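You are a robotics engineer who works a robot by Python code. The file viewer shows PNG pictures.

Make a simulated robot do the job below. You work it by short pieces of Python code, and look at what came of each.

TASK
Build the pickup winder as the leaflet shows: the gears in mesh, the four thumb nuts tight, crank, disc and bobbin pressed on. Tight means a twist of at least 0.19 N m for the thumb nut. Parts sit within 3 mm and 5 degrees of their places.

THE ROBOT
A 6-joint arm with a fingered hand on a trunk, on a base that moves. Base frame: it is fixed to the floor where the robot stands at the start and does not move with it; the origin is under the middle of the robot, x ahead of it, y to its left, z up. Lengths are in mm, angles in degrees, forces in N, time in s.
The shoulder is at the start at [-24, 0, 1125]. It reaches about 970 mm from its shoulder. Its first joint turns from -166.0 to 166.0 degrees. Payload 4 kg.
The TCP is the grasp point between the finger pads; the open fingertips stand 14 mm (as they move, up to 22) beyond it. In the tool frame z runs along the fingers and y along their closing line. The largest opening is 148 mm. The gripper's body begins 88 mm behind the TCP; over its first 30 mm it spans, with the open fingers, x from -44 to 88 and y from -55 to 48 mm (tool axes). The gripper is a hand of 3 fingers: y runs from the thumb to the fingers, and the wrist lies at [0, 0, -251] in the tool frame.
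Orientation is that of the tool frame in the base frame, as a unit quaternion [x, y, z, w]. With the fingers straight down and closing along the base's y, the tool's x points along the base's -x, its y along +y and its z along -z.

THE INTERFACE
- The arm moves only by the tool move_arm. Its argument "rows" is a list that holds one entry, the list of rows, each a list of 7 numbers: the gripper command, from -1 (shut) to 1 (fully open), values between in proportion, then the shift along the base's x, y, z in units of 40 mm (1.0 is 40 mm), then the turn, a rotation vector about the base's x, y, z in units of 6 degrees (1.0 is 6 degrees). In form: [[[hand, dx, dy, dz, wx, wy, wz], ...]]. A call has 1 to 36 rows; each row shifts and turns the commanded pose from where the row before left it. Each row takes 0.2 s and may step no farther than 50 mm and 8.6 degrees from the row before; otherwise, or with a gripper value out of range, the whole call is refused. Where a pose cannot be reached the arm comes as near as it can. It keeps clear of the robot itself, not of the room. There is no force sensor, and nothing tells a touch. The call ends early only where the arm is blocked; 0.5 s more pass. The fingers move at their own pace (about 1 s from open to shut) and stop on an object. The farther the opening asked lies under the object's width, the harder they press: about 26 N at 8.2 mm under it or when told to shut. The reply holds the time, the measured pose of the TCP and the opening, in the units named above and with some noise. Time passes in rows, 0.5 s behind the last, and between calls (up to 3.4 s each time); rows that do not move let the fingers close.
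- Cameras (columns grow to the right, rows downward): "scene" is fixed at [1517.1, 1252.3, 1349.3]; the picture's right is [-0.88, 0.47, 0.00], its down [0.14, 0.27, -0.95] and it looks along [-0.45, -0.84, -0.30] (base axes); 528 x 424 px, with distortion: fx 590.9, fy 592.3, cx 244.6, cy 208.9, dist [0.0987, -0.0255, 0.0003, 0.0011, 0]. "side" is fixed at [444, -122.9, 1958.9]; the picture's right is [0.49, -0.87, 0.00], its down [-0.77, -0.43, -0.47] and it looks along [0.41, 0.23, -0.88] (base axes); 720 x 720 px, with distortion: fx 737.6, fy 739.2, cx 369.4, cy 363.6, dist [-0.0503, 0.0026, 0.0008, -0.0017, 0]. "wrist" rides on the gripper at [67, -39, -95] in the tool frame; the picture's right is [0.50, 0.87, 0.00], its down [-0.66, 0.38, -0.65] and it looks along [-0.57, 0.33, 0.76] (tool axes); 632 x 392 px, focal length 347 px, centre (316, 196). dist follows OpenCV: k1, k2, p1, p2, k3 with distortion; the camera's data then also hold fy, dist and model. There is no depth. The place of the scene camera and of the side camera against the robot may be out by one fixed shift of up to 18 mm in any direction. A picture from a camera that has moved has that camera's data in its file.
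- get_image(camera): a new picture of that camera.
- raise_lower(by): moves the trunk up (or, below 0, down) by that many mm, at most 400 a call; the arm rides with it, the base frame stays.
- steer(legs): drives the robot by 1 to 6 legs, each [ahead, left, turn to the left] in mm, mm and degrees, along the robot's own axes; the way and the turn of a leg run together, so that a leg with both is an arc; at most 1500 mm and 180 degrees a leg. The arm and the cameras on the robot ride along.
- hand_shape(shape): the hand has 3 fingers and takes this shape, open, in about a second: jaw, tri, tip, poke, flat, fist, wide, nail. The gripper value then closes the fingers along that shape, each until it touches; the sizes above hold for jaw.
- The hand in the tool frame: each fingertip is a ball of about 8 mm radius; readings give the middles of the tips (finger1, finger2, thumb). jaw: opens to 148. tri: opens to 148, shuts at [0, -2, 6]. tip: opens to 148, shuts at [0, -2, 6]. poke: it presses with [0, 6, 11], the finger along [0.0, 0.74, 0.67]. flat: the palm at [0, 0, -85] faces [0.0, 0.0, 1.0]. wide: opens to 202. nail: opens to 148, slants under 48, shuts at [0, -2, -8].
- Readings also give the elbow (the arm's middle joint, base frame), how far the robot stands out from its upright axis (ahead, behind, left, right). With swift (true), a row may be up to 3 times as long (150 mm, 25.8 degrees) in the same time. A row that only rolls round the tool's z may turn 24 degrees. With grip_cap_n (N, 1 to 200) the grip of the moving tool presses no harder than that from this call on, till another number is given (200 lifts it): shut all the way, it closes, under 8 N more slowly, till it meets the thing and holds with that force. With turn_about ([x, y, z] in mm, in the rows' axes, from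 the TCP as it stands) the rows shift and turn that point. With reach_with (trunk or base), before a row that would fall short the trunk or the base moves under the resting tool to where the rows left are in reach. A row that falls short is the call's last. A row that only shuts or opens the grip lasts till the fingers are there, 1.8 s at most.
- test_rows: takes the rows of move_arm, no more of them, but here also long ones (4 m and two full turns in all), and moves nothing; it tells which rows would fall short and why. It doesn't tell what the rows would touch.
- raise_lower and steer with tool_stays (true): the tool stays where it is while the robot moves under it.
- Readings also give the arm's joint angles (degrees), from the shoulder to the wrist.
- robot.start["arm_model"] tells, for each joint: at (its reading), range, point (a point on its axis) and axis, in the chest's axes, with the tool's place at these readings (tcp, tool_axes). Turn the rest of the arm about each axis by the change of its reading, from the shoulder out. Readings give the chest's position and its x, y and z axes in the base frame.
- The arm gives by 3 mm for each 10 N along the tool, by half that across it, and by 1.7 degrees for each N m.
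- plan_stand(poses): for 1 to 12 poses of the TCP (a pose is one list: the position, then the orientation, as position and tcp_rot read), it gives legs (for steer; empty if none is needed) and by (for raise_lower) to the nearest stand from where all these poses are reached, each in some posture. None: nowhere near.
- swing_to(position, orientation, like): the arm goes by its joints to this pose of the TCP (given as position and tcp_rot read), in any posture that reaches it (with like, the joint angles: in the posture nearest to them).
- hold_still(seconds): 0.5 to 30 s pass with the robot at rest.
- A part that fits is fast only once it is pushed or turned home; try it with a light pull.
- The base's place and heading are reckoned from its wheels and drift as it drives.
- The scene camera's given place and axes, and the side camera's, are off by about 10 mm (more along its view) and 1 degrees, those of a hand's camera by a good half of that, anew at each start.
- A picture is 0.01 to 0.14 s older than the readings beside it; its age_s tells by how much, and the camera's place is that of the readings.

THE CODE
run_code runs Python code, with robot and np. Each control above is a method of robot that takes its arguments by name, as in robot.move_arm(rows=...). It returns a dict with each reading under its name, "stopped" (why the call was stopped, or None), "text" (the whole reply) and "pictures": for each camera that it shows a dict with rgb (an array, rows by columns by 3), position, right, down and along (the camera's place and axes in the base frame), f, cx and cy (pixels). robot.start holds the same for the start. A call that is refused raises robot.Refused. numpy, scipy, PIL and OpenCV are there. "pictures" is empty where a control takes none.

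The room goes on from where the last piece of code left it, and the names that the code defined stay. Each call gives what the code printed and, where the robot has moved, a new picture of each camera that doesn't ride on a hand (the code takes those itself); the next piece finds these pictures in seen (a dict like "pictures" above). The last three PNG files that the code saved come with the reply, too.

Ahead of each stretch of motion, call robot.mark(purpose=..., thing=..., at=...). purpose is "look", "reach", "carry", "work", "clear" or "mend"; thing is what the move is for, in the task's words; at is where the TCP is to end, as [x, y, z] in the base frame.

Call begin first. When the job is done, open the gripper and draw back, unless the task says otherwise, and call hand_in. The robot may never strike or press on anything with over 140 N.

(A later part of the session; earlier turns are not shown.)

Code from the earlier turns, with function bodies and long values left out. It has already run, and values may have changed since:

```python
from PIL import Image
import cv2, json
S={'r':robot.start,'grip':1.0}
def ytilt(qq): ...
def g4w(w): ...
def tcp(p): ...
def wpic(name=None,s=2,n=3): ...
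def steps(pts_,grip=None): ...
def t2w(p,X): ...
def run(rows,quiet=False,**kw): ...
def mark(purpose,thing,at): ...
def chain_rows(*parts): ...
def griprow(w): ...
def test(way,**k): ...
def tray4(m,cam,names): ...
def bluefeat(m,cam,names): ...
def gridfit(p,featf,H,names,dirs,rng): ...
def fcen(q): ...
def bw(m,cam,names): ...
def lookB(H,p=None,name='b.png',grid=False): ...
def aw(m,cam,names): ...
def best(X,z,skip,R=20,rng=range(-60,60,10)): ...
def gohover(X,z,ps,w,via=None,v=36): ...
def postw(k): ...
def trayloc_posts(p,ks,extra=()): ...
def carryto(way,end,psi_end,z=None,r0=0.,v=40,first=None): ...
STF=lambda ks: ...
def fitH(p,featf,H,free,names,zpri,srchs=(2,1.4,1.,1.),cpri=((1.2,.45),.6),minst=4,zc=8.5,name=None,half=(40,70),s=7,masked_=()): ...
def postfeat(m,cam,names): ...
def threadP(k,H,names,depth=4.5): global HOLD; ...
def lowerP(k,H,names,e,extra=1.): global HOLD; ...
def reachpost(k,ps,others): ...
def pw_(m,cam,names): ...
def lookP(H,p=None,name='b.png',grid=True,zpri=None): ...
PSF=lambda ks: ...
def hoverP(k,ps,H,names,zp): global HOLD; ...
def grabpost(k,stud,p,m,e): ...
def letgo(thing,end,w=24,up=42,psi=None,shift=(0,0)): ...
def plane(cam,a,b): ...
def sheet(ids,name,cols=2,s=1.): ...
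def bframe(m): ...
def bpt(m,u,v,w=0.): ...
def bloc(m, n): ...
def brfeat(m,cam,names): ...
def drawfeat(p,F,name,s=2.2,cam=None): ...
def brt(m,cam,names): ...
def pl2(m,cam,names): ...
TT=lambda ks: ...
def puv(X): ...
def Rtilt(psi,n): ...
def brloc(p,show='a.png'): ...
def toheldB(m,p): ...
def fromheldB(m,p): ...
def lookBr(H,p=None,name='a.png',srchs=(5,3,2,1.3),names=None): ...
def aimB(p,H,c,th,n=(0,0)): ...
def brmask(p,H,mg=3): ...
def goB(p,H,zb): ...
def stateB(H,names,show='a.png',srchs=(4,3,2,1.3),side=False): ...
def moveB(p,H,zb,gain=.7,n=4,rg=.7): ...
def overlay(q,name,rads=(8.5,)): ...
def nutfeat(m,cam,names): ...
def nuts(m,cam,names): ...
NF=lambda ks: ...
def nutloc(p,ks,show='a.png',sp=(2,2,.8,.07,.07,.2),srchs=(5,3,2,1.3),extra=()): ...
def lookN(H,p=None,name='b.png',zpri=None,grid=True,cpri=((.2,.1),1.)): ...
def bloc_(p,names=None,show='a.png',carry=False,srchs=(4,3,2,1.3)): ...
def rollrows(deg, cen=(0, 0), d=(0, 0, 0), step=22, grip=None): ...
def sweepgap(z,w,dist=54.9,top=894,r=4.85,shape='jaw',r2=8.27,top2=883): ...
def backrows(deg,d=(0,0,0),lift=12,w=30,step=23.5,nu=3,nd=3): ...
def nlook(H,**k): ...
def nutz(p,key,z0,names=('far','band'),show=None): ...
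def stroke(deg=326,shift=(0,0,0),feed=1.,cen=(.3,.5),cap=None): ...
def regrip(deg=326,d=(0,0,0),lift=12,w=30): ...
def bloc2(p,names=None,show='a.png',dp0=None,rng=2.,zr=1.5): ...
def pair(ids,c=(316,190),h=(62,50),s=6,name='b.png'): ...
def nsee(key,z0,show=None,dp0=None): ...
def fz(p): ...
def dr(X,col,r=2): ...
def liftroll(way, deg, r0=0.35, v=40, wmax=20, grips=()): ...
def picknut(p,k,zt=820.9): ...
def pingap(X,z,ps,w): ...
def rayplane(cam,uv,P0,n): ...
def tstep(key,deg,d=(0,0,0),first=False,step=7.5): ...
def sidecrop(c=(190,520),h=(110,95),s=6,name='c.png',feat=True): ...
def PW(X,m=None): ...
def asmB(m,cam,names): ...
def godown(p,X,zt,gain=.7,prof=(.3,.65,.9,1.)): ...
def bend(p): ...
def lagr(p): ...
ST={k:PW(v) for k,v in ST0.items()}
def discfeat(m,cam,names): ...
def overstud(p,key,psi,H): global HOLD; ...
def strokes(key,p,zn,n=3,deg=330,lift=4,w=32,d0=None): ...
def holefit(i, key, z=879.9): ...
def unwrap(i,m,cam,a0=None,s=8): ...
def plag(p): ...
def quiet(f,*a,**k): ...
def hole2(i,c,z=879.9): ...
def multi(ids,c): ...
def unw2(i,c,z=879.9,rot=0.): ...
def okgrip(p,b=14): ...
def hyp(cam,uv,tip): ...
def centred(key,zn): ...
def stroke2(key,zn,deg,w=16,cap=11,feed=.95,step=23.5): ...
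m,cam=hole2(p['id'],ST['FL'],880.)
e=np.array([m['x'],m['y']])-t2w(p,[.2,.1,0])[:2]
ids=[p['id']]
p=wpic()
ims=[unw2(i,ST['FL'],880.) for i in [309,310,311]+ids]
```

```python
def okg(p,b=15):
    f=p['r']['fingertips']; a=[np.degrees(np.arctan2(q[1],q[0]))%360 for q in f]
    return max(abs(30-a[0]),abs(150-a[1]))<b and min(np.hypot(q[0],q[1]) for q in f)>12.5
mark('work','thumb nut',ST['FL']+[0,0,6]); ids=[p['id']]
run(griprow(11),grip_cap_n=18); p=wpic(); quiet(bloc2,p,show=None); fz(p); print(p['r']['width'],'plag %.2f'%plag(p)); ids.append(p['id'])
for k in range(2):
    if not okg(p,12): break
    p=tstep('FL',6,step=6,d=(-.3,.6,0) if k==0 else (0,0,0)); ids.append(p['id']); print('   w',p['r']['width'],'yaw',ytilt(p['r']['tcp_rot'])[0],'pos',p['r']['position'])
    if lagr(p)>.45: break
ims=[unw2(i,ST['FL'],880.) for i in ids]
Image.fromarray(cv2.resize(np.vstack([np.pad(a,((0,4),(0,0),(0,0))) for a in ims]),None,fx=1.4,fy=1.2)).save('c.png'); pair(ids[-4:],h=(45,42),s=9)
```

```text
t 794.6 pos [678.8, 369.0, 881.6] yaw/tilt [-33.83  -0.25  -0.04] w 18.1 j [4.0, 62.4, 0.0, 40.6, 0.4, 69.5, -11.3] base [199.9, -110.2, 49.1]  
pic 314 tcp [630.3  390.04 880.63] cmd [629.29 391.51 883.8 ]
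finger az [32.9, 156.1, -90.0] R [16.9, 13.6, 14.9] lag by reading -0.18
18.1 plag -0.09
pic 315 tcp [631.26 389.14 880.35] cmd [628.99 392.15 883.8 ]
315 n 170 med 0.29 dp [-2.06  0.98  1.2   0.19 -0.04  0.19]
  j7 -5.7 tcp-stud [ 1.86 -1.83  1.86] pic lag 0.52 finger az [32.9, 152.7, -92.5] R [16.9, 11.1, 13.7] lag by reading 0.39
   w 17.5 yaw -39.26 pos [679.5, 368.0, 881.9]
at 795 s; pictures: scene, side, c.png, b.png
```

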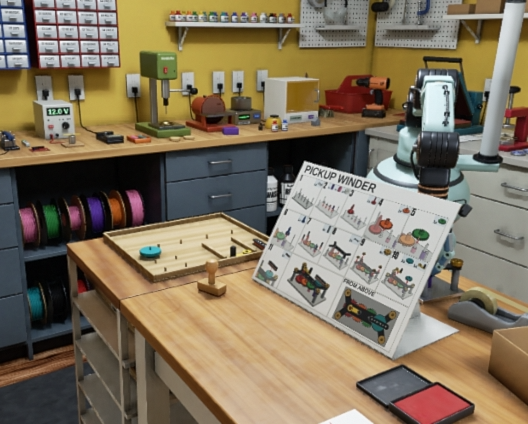

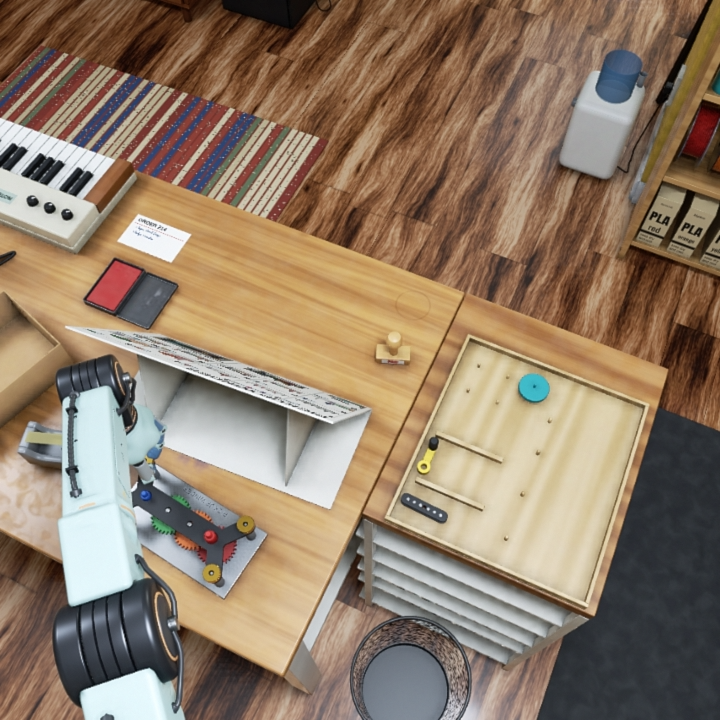

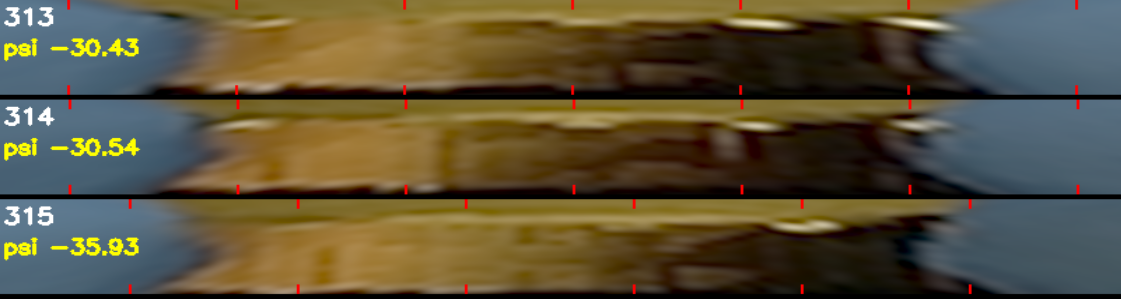

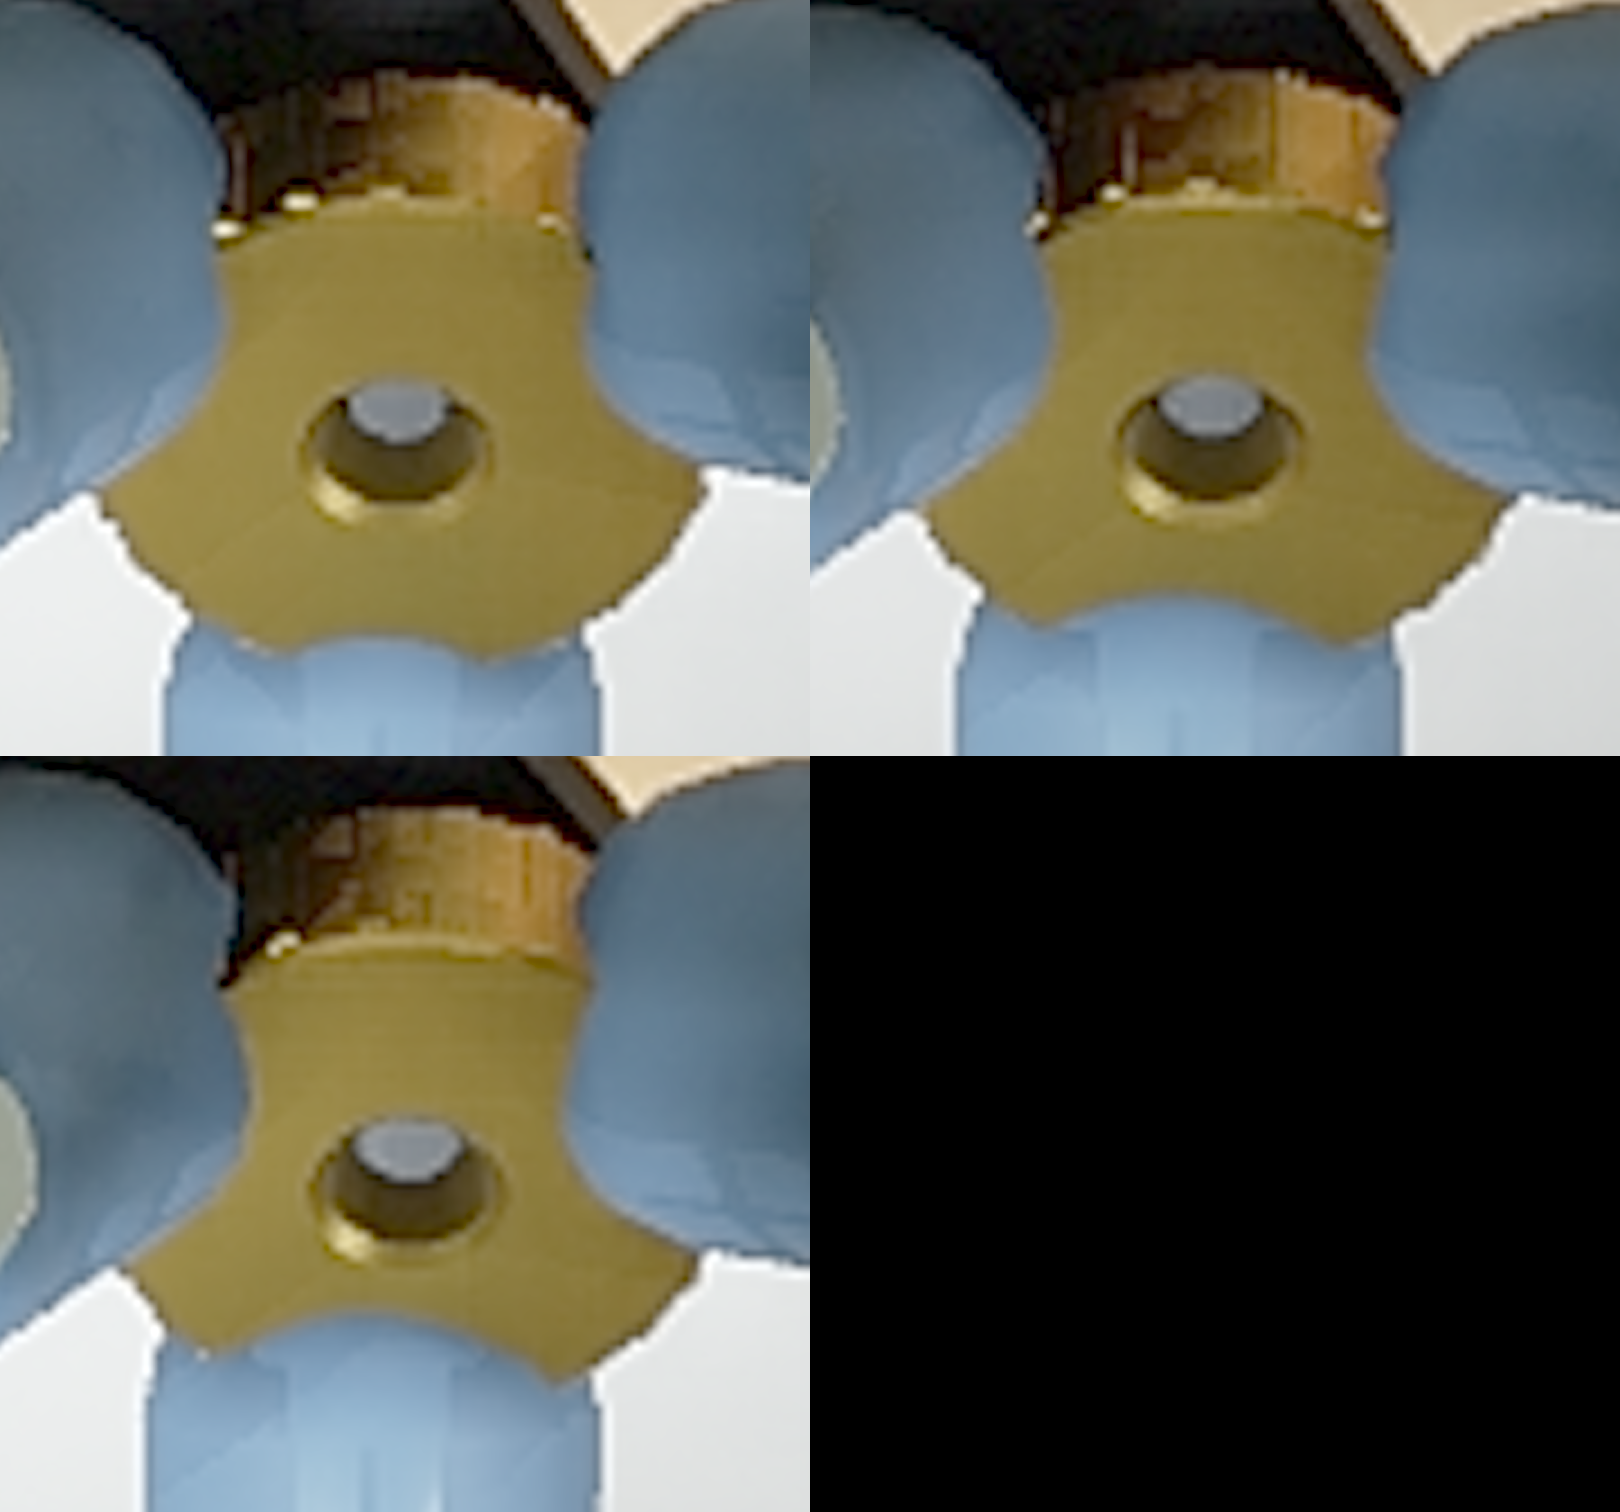

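```python
y0=(ytilt(p['r']['tcp_rot'])[0],p['r']['joint angles'][-1],plag(p)); mark('clear','thumb nut',ST['FL']+[0,0,6])
run(griprow(35)); p,zn=nsee('FL',880.); fz(p); print('before',y0,'after',(ytilt(p['r']['tcp_rot'])[0],p['r']['joint angles'][-1],plag(p)))
ims=[unw2(i,ST['FL'],880.) for i in (309,312,315,p['id'])]
Image.fromarray(cv2.resize(np.vstack([np.pad(a,((0,4),(0,0),(0,0))) for a in ims]),None,fx=1.4,fy=1.2)).save('b.png'); sidecrop();
```

```text
t 796.2 pos [676.9, 371.0, 882.7] yaw/tilt [-39.52  -0.25  -0.03] w 35.5 j [3.9, 62.4, 0.0, 40.6, 0.4, 69.5, -5.5] base [199.8, -110.2, 49.1]  
pic 316 tcp [628.71 391.12 881.01] cmd [628.99 392.15 883.8 ]
316 n 179 med 0.26 dp [-1.43  0.43  1.27  0.23 -0.06  0.11]
fit {'x': 627.38, 'y': 392.08, 'z': 880.92} n 24 med 0.36
nut top 880.92 tcp-stud [-0.03 -0.43  1.38] offs [-1.64 -0.14 -1.5 ] psi lag 0.31 cmd psi -36.45 [[22.3, 12.8, 6.4], [-22.4, 12.7, 6.5], [0.4, -25.6, 5.7]]
finger az [29.9, 150.4, -89.1] R [25.7, 25.7, 25.6] lag by reading 0.13
before (np.float64(-39.26), -5.7, np.float64(0.5204311219851547)) after (np.float64(-39.52), -5.5, np.float64(0.3097961387896362))
at 796 s; pictures: scene, side, a.png, b.png, c.png
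```

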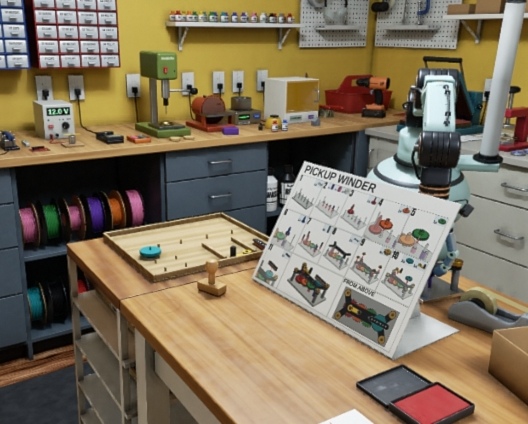

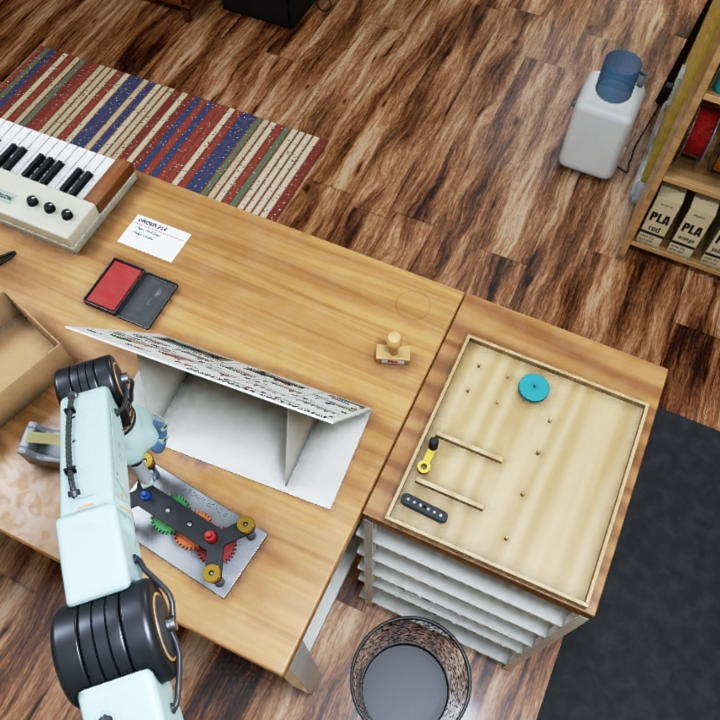

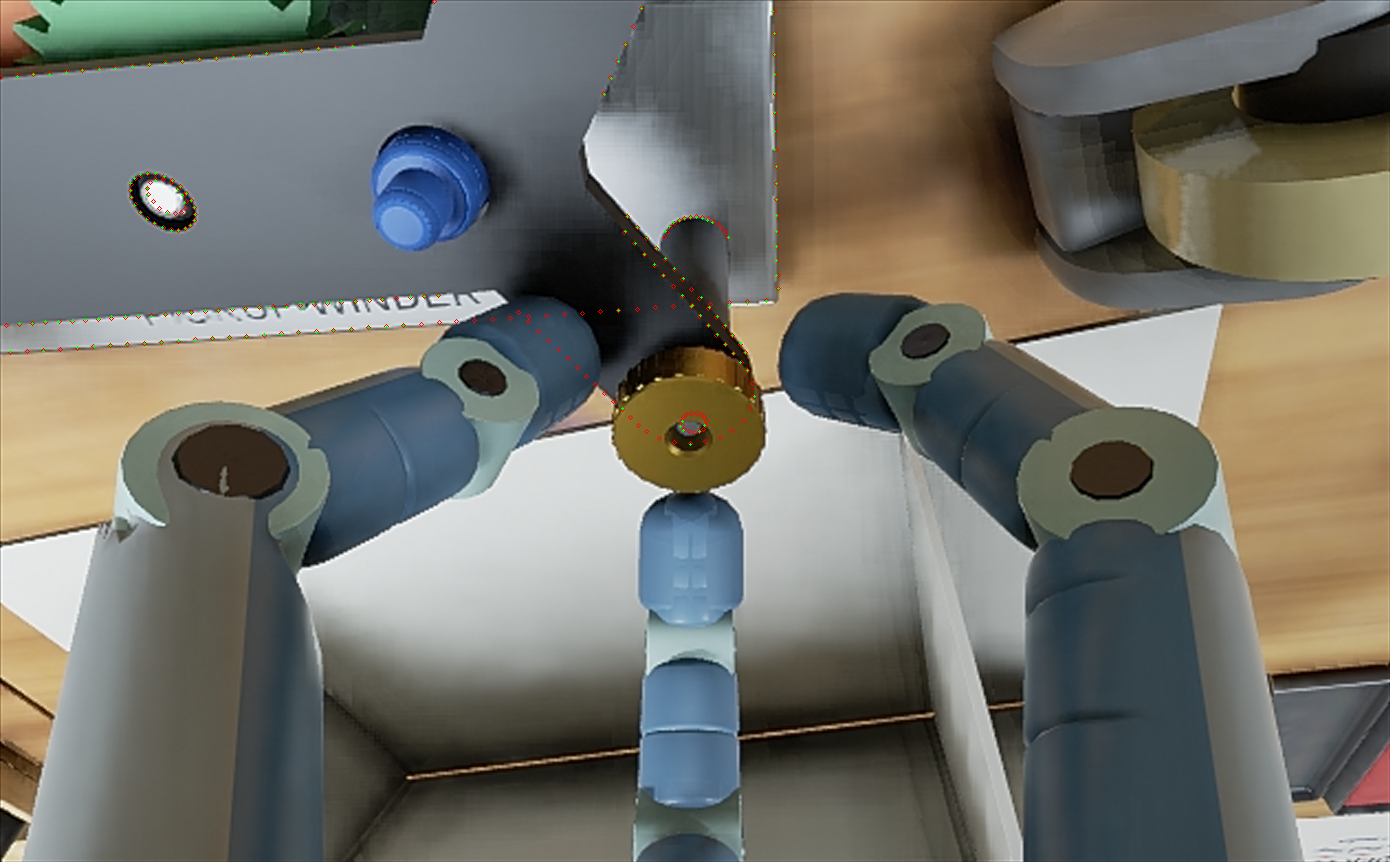

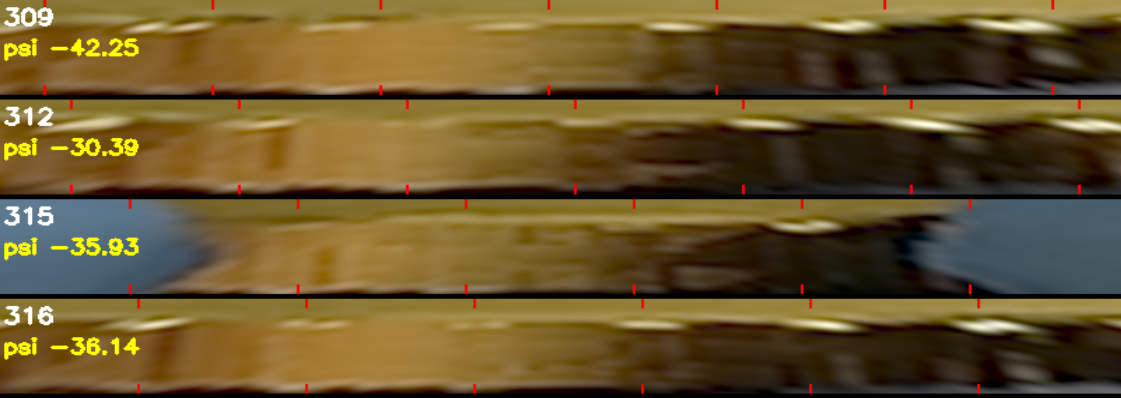

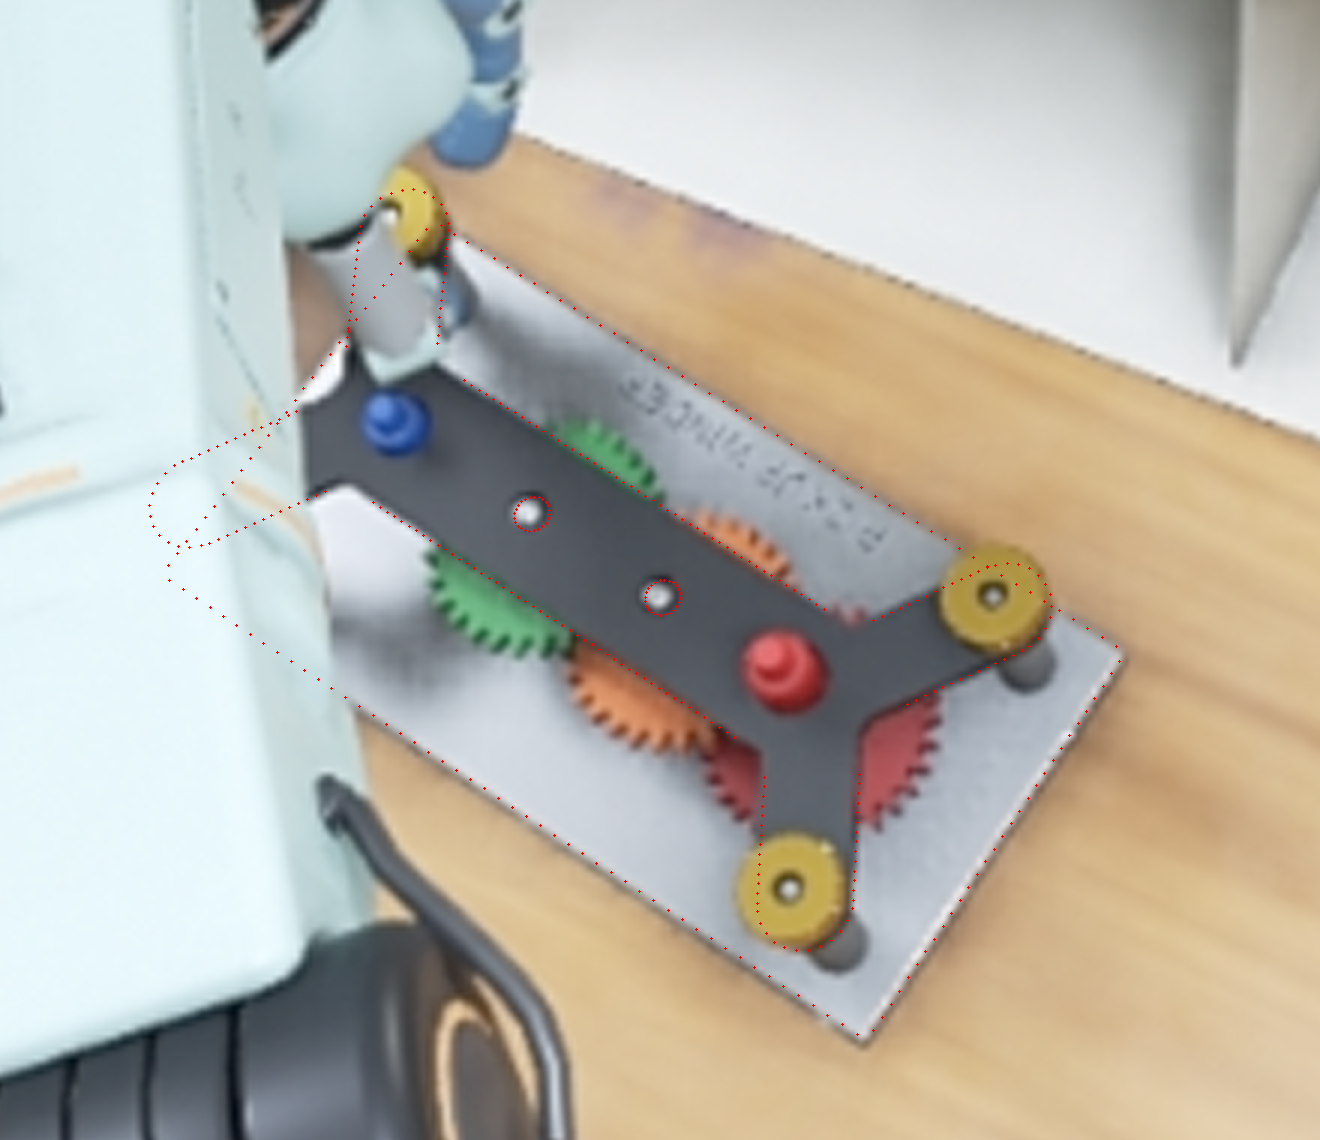

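```python
mark('mend','thumb nut',ST['FL']+[0,0,6])
m,cam=hole2(p['id'],ST['FL'],880.); e=np.array([m['x'],m['y']])-t2w(p,[.2,.1,0])[:2]; print(e)
run(chain_rows(lambda:rollrows(14,d=(e[0]*.6,e[1]*.6,.3),step=7,grip=g4w(35)),lambda:griprow(14)),grip_cap_n=16)
p=wpic(); quiet(bloc2,p,show=None); fz(p); print(p['r']['width'],'plag %.2f'%plag(p),tcp(p)[0]-ST['FL']); ids=[p['id']]
ims=[unw2(i,ST['FL'],880.) for i in [316]+ids]
Image.fromarray(cv2.resize(np.vstack([np.pad(a,((0,4),(0,0),(0,0))) for a in ims]),None,fx=1.4,fy=1.2)).save('c.png'); pair([316]+ids,h=(45,42),s=9)
```

```text
[ 0.35 -0.41]
t 798.1 pos [678.7, 369.6, 880.2] yaw/tilt [-25.65  -0.14  -0.09] w 28.5 j [3.9, 62.5, 0.0, 40.3, 0.4, 69.6, -19.2] base [199.9, -110.2, 49.1]  
pic 317 tcp [630.06 390.99 880.23] cmd [629.2  391.91 884.1 ]
finger az [28.3, 146.6, -91.2] R [19.0, 16.9, 18.6] lag by reading 0.00
28.5 plag 0.04 [0.32 0.24 5.56]
at 798 s; pictures: scene, side, c.png, b.png
```

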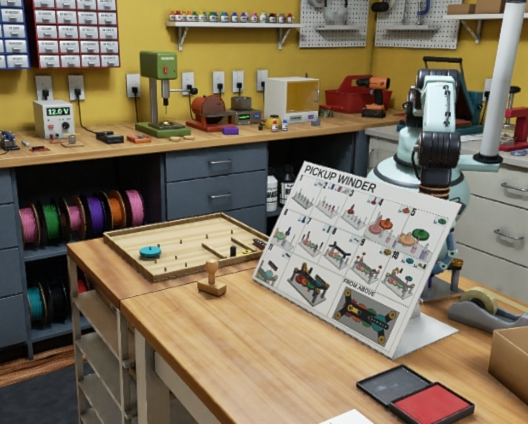

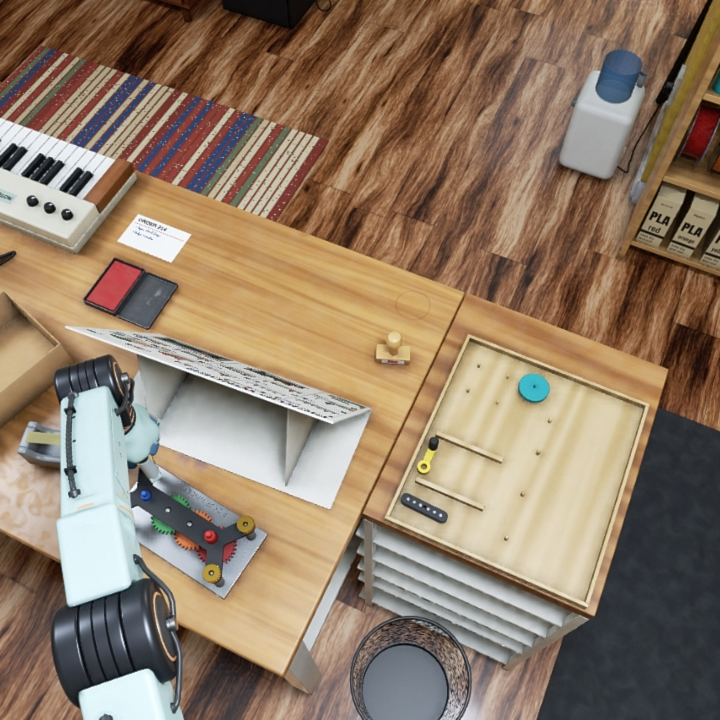

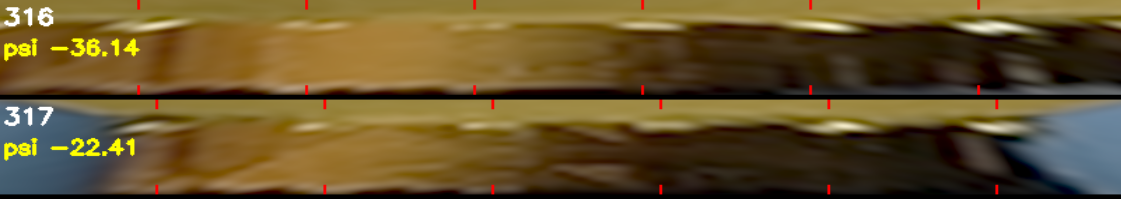

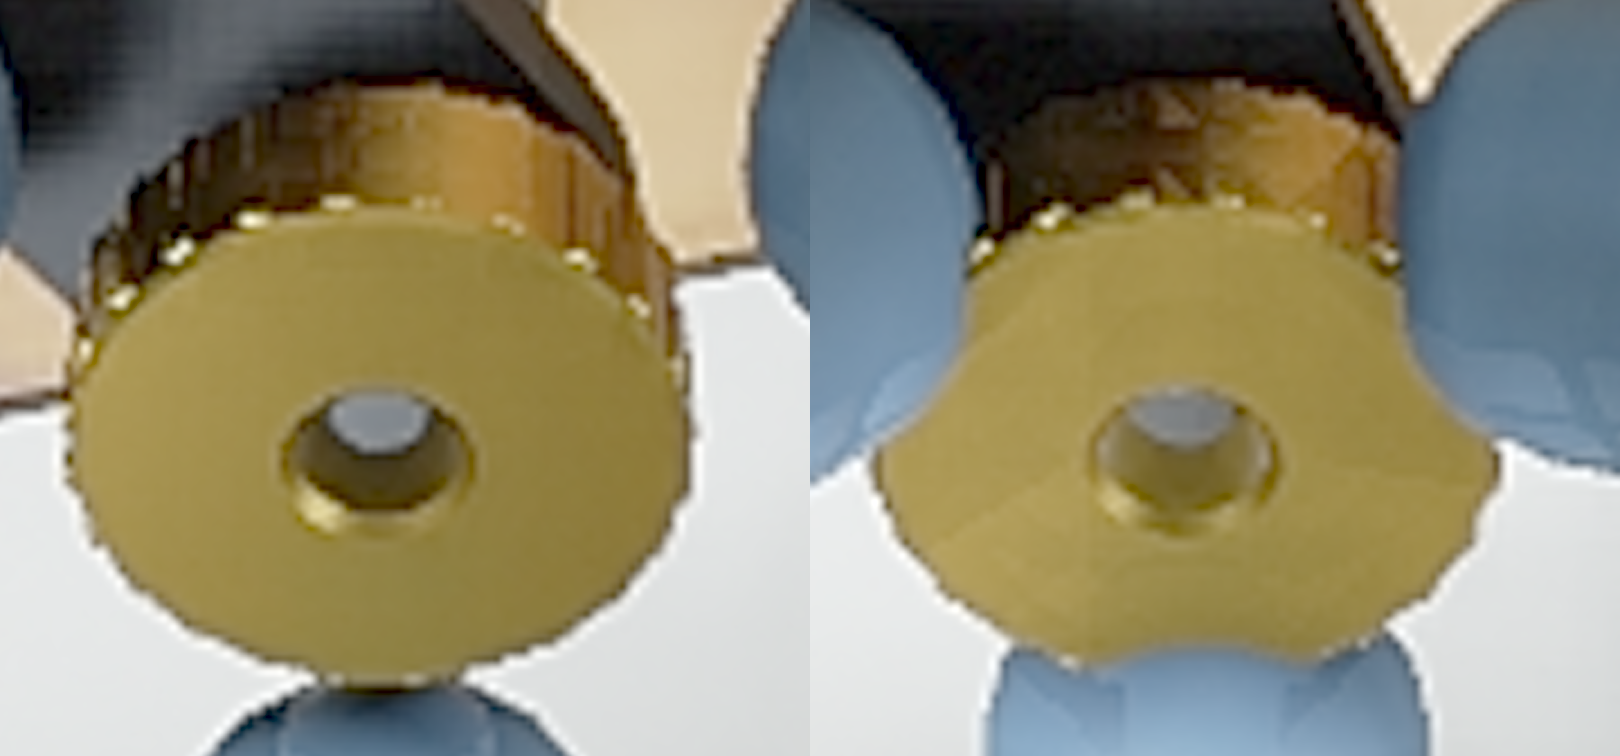

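```python
mark('work','thumb nut',ST['FL']+[0,0,6])
run(griprow(8),grip_cap_n=200); p=wpic(); quiet(bloc2,p,show=None); fz(p); print(p['r']['width'],'plag %.2f'%plag(p)); ids.append(p['id'])
for k in range(5):
    if not okg(p,16): break
    p=tstep('FL',6,step=6); ids.append(p['id']); print('   w',p['r']['width'],'yaw',ytilt(p['r']['tcp_rot'])[0],'pos',p['r']['position'])
    if lagr(p)>.6: break
ims=[unw2(i,ST['FL'],880.) for i in ids]
Image.fromarray(cv2.resize(np.vstack([np.pad(a,((0,4),(0,0),(0,0))) for a in ims]),None,fx=1.4,fy=1.2)).save('c.png'); pair(ids[-4:],h=(45,42),s=9)
```

```text
t 799.2 pos [678.8, 369.8, 880.0] yaw/tilt [-25.65  -0.14  -0.09] w 28.0 j [3.9, 62.6, 0.0, 40.3, 0.4, 69.6, -19.3] base [199.9, -110.2, 49.1]  
pic 318 tcp [630.   391.02 879.5 ] cmd [629.2  391.91 884.1 ]
finger az [24.8, 152.0, -88.1] R [17.4, 16.0, 17.8] lag by reading 0.00
28.0 plag 0.12
pic 319 tcp [629.97 391.03 880.74] cmd [629.19 391.94 884.1 ]
319 n 144 med 0.23 dp [-1.49  0.93  0.25  0.08  0.02  0.07]
  j7 -13.5 tcp-stud [ 1.03 -0.34  1.26] pic lag 0.35 finger az [21.4, 146.6, -89.1] R [18.4, 15.8, 19.4] lag by reading 0.33
   w 28.0 yaw -31.32 pos [679.0, 369.6, 880.2]
pic 320 tcp [630.79 390.76 881.03] cmd [629.19 391.98 884.1 ]
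320 n 171 med 0.32 dp [-2.36  0.71  0.6   0.23 -0.08  0.09]
  j7 -7.9 tcp-stud [ 1.14 -0.58  1.99] pic lag 0.73 finger az [37.7, 139.8, -88.7] R [18.5, 16.0, 18.3] lag by reading 0.56
   w 28.1 yaw -37.09 pos [678.3, 369.9, 880.9]
pic 321 tcp [630.89 391.41 881.15] cmd [629.19 392.02 884.1 ]
321 n 179 med 0.30 dp [-1.77  0.53  0.77  0.22 -0.02 -0.09]
  j7 -1.9 tcp-stud [ 1.71 -0.36  2.18] pic lag 0.42 finger az [32.5, 141.5, -90.6] R [18.0, 14.9, 18.7] lag by reading 0.47
   w 28.3 yaw -43.18 pos [678.3, 370.2, 881.1]
pic 322 tcp [631.01 391.28 881.11] cmd [629.2  392.06 884.1 ]
322 n 164 med 0.25 dp [-1.76  0.57  0.96  0.31 -0.06 -0.06]
  j7 4.4 tcp-stud [ 1.89 -0.25  2.29] pic lag 0.20 finger az [29.3, 141.5, -90.6] R [17.6, 14.9, 18.7] lag by reading 0.21
   w 28.4 yaw -49.44 pos [678.4, 370.3, 881.2]
pic 323 tcp [630.59 392.39 880.78] cmd [629.21 392.09 884.1 ]
323 n 127 med 0.19 dp [-1.47  0.9   1.12  0.16  0.03 -0.01]
  j7 10.5 tcp-stud [1.63 1.01 2.07] pic lag 0.20 finger az [26.4, 144.0, -88.3] R [16.9, 15.0, 20.1] lag by reading 0.11
   w 28.3 yaw -55.54 pos [678.0, 371.4, 879.0]
at 803 s; pictures: scene, side, c.png, b.png
```

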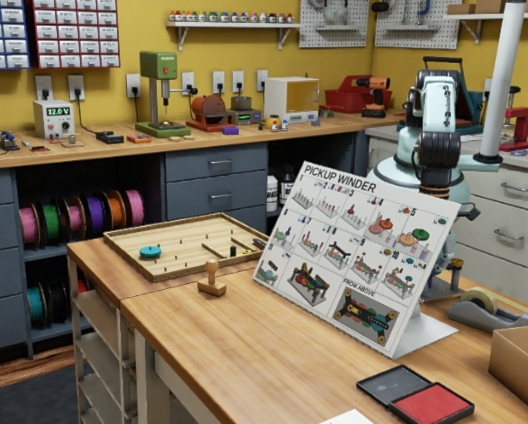

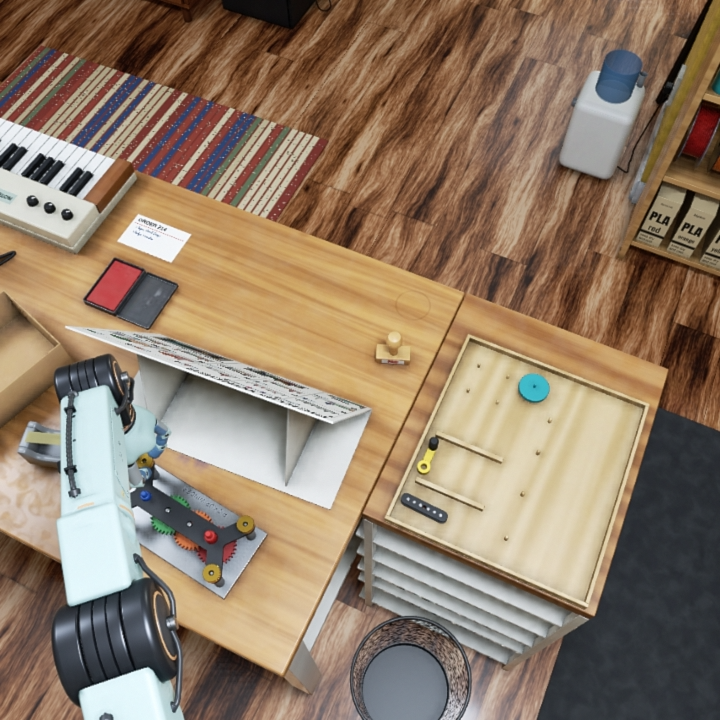

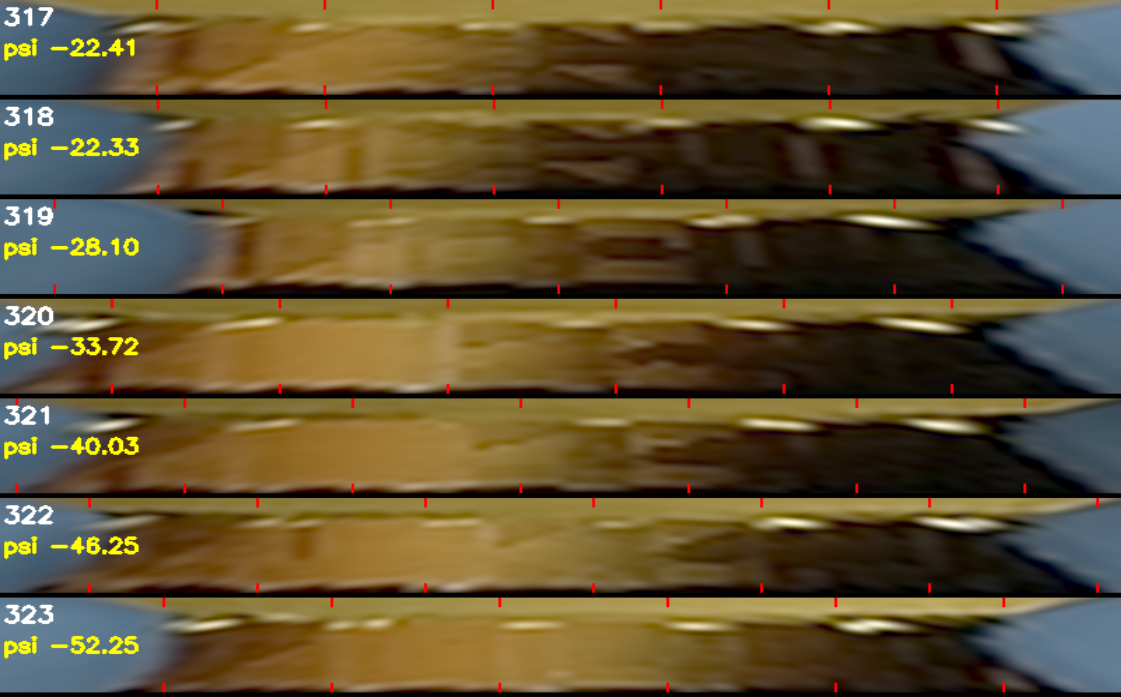

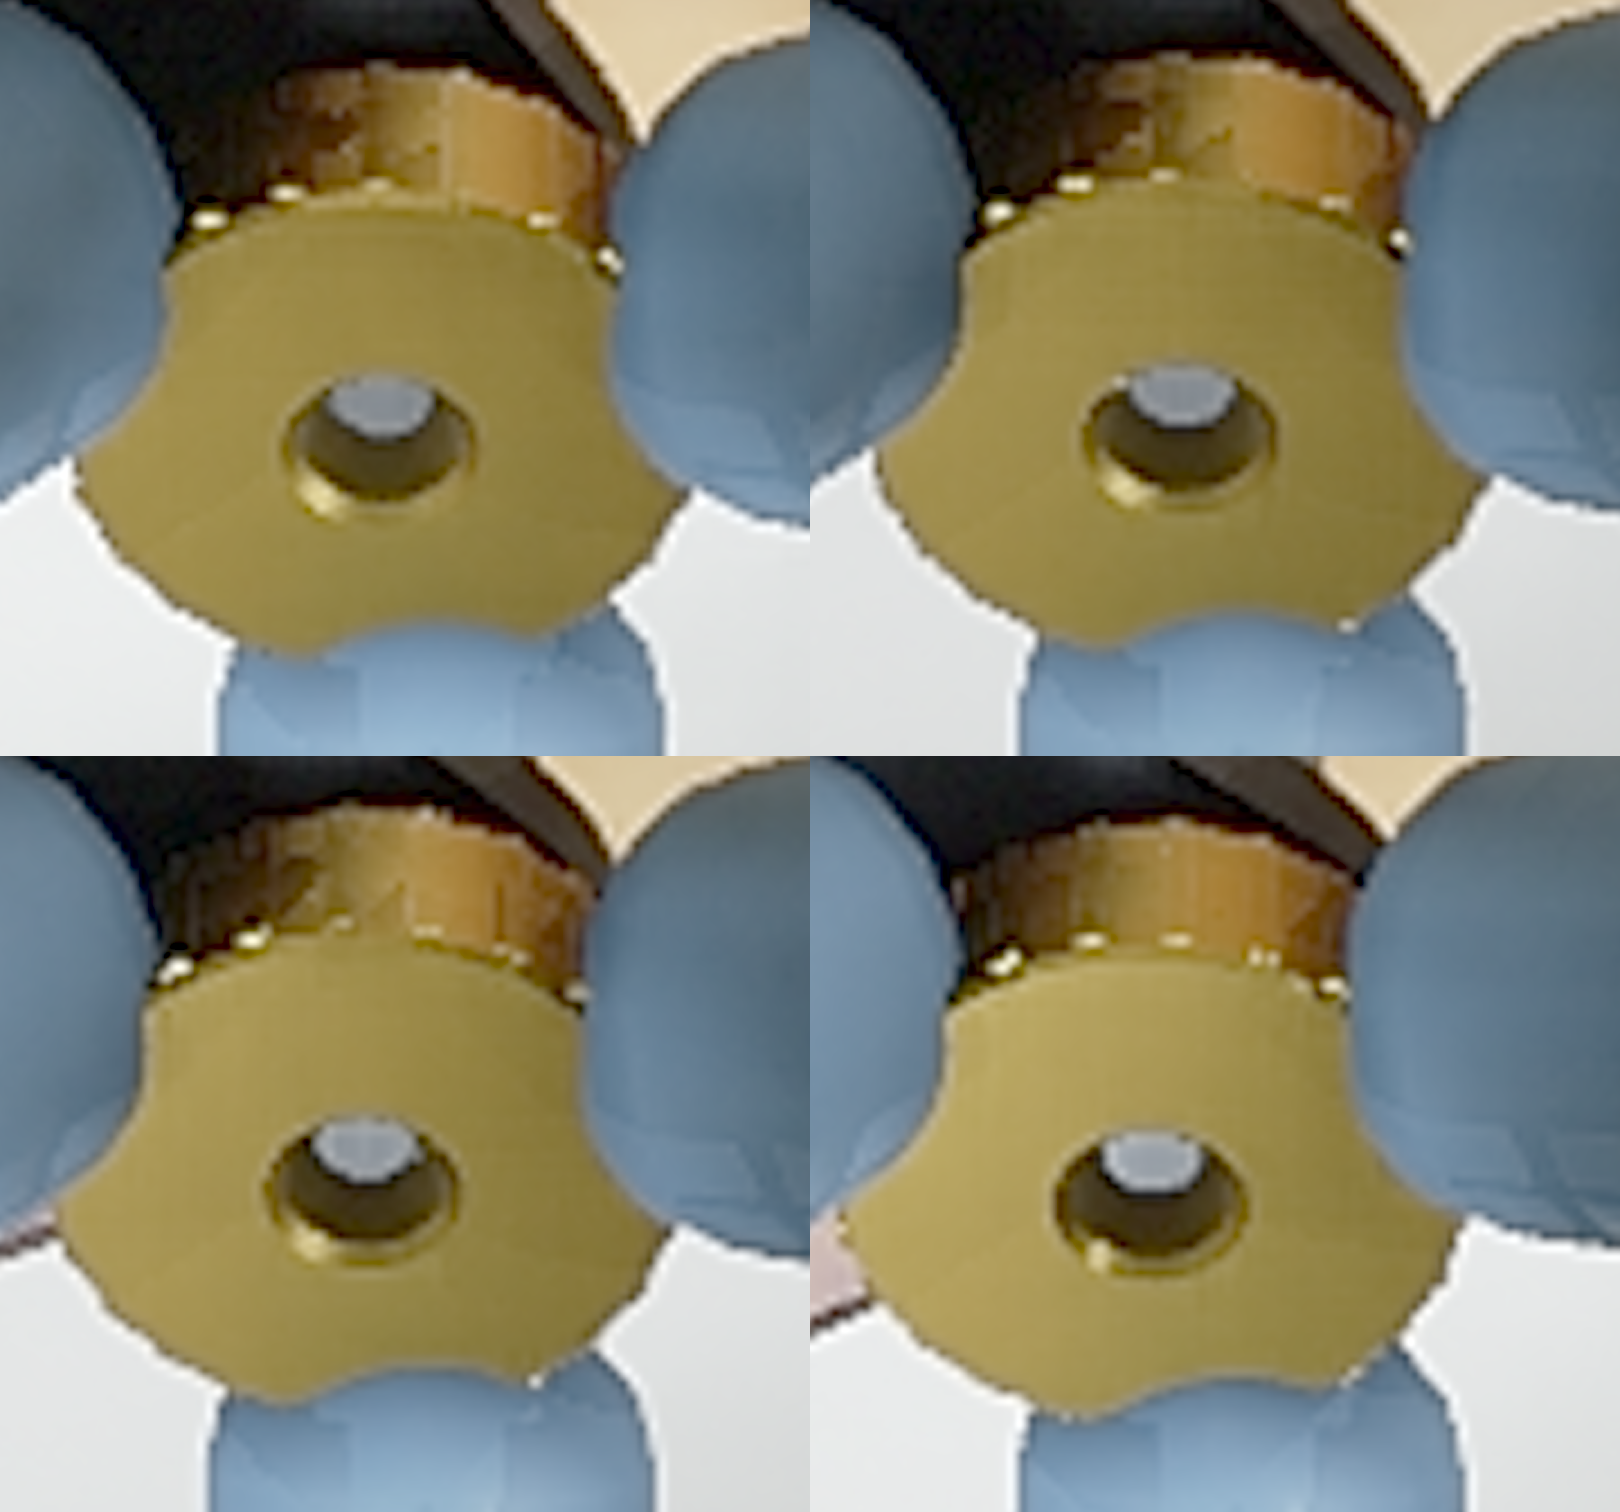

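```python
ids=[p['id']]
for k in range(3):
    if not okg(p,16): break
    p=tstep('FL',6,step=6,d=(-.6,-.3,.8) if k==0 else (0,0,0)); ids.append(p['id']); print('   w',p['r']['width'],'yaw',ytilt(p['r']['tcp_rot'])[0],'pos',p['r']['position'])
    if lagr(p)>.5: break
ims=[unw2(i,ST['FL'],880.) for i in [322]+ids]
Image.fromarray(cv2.resize(np.vstack([np.pad(a,((0,4),(0,0),(0,0))) for a in ims]),None,fx=1.4,fy=1.2)).save('c.png'); pair(ids[-4:],h=(45,42),s=9)
```

```text
pic 324 tcp [630.73 391.09 881.61] cmd [628.62 391.83 884.9 ]
324 n 182 med 0.24 dp [-1.88  1.02  1.07  0.23 -0.03 -0.07]
  j7 16.3 tcp-stud [ 1.4  -0.15  2.84] pic lag 0.36 finger az [25.1, 159.0, -91.5] R [17.4, 15.6, 18.9] lag by reading 0.47
   w 27.6 yaw -61.18 pos [678.8, 370.0, 882.4]
pic 325 tcp [630.34 390.43 882.  ] cmd [628.64 391.86 884.9 ]
325 n 136 med 0.15 dp [-1.24  1.41  1.19  0.23  0.06 -0.05]
  j7 22.4 tcp-stud [ 1.49 -0.36  3.21] pic lag 0.34 finger az [19.7, 158.6, -91.5] R [18.1, 15.0, 18.9] lag by reading 0.40
   w 27.7 yaw -67.25 pos [678.8, 369.6, 882.6]
pic 326 tcp [630.65 390.67 882.14] cmd [628.66 391.89 884.9 ]
326 n 154 med 0.16 dp [-1.62  1.59  1.39  0.09  0.03 -0.02]
  j7 28.0 tcp-stud [ 1.49 -0.15  3.7 ] pic lag 0.61 finger az [19.7, 154.8, -91.5] R [18.1, 15.3, 18.9] lag by reading 0.64
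   w 27.6 yaw -73.01 pos [677.9, 369.0, 882.4]
at 804 s; pictures: scene, side, c.png, b.png
```

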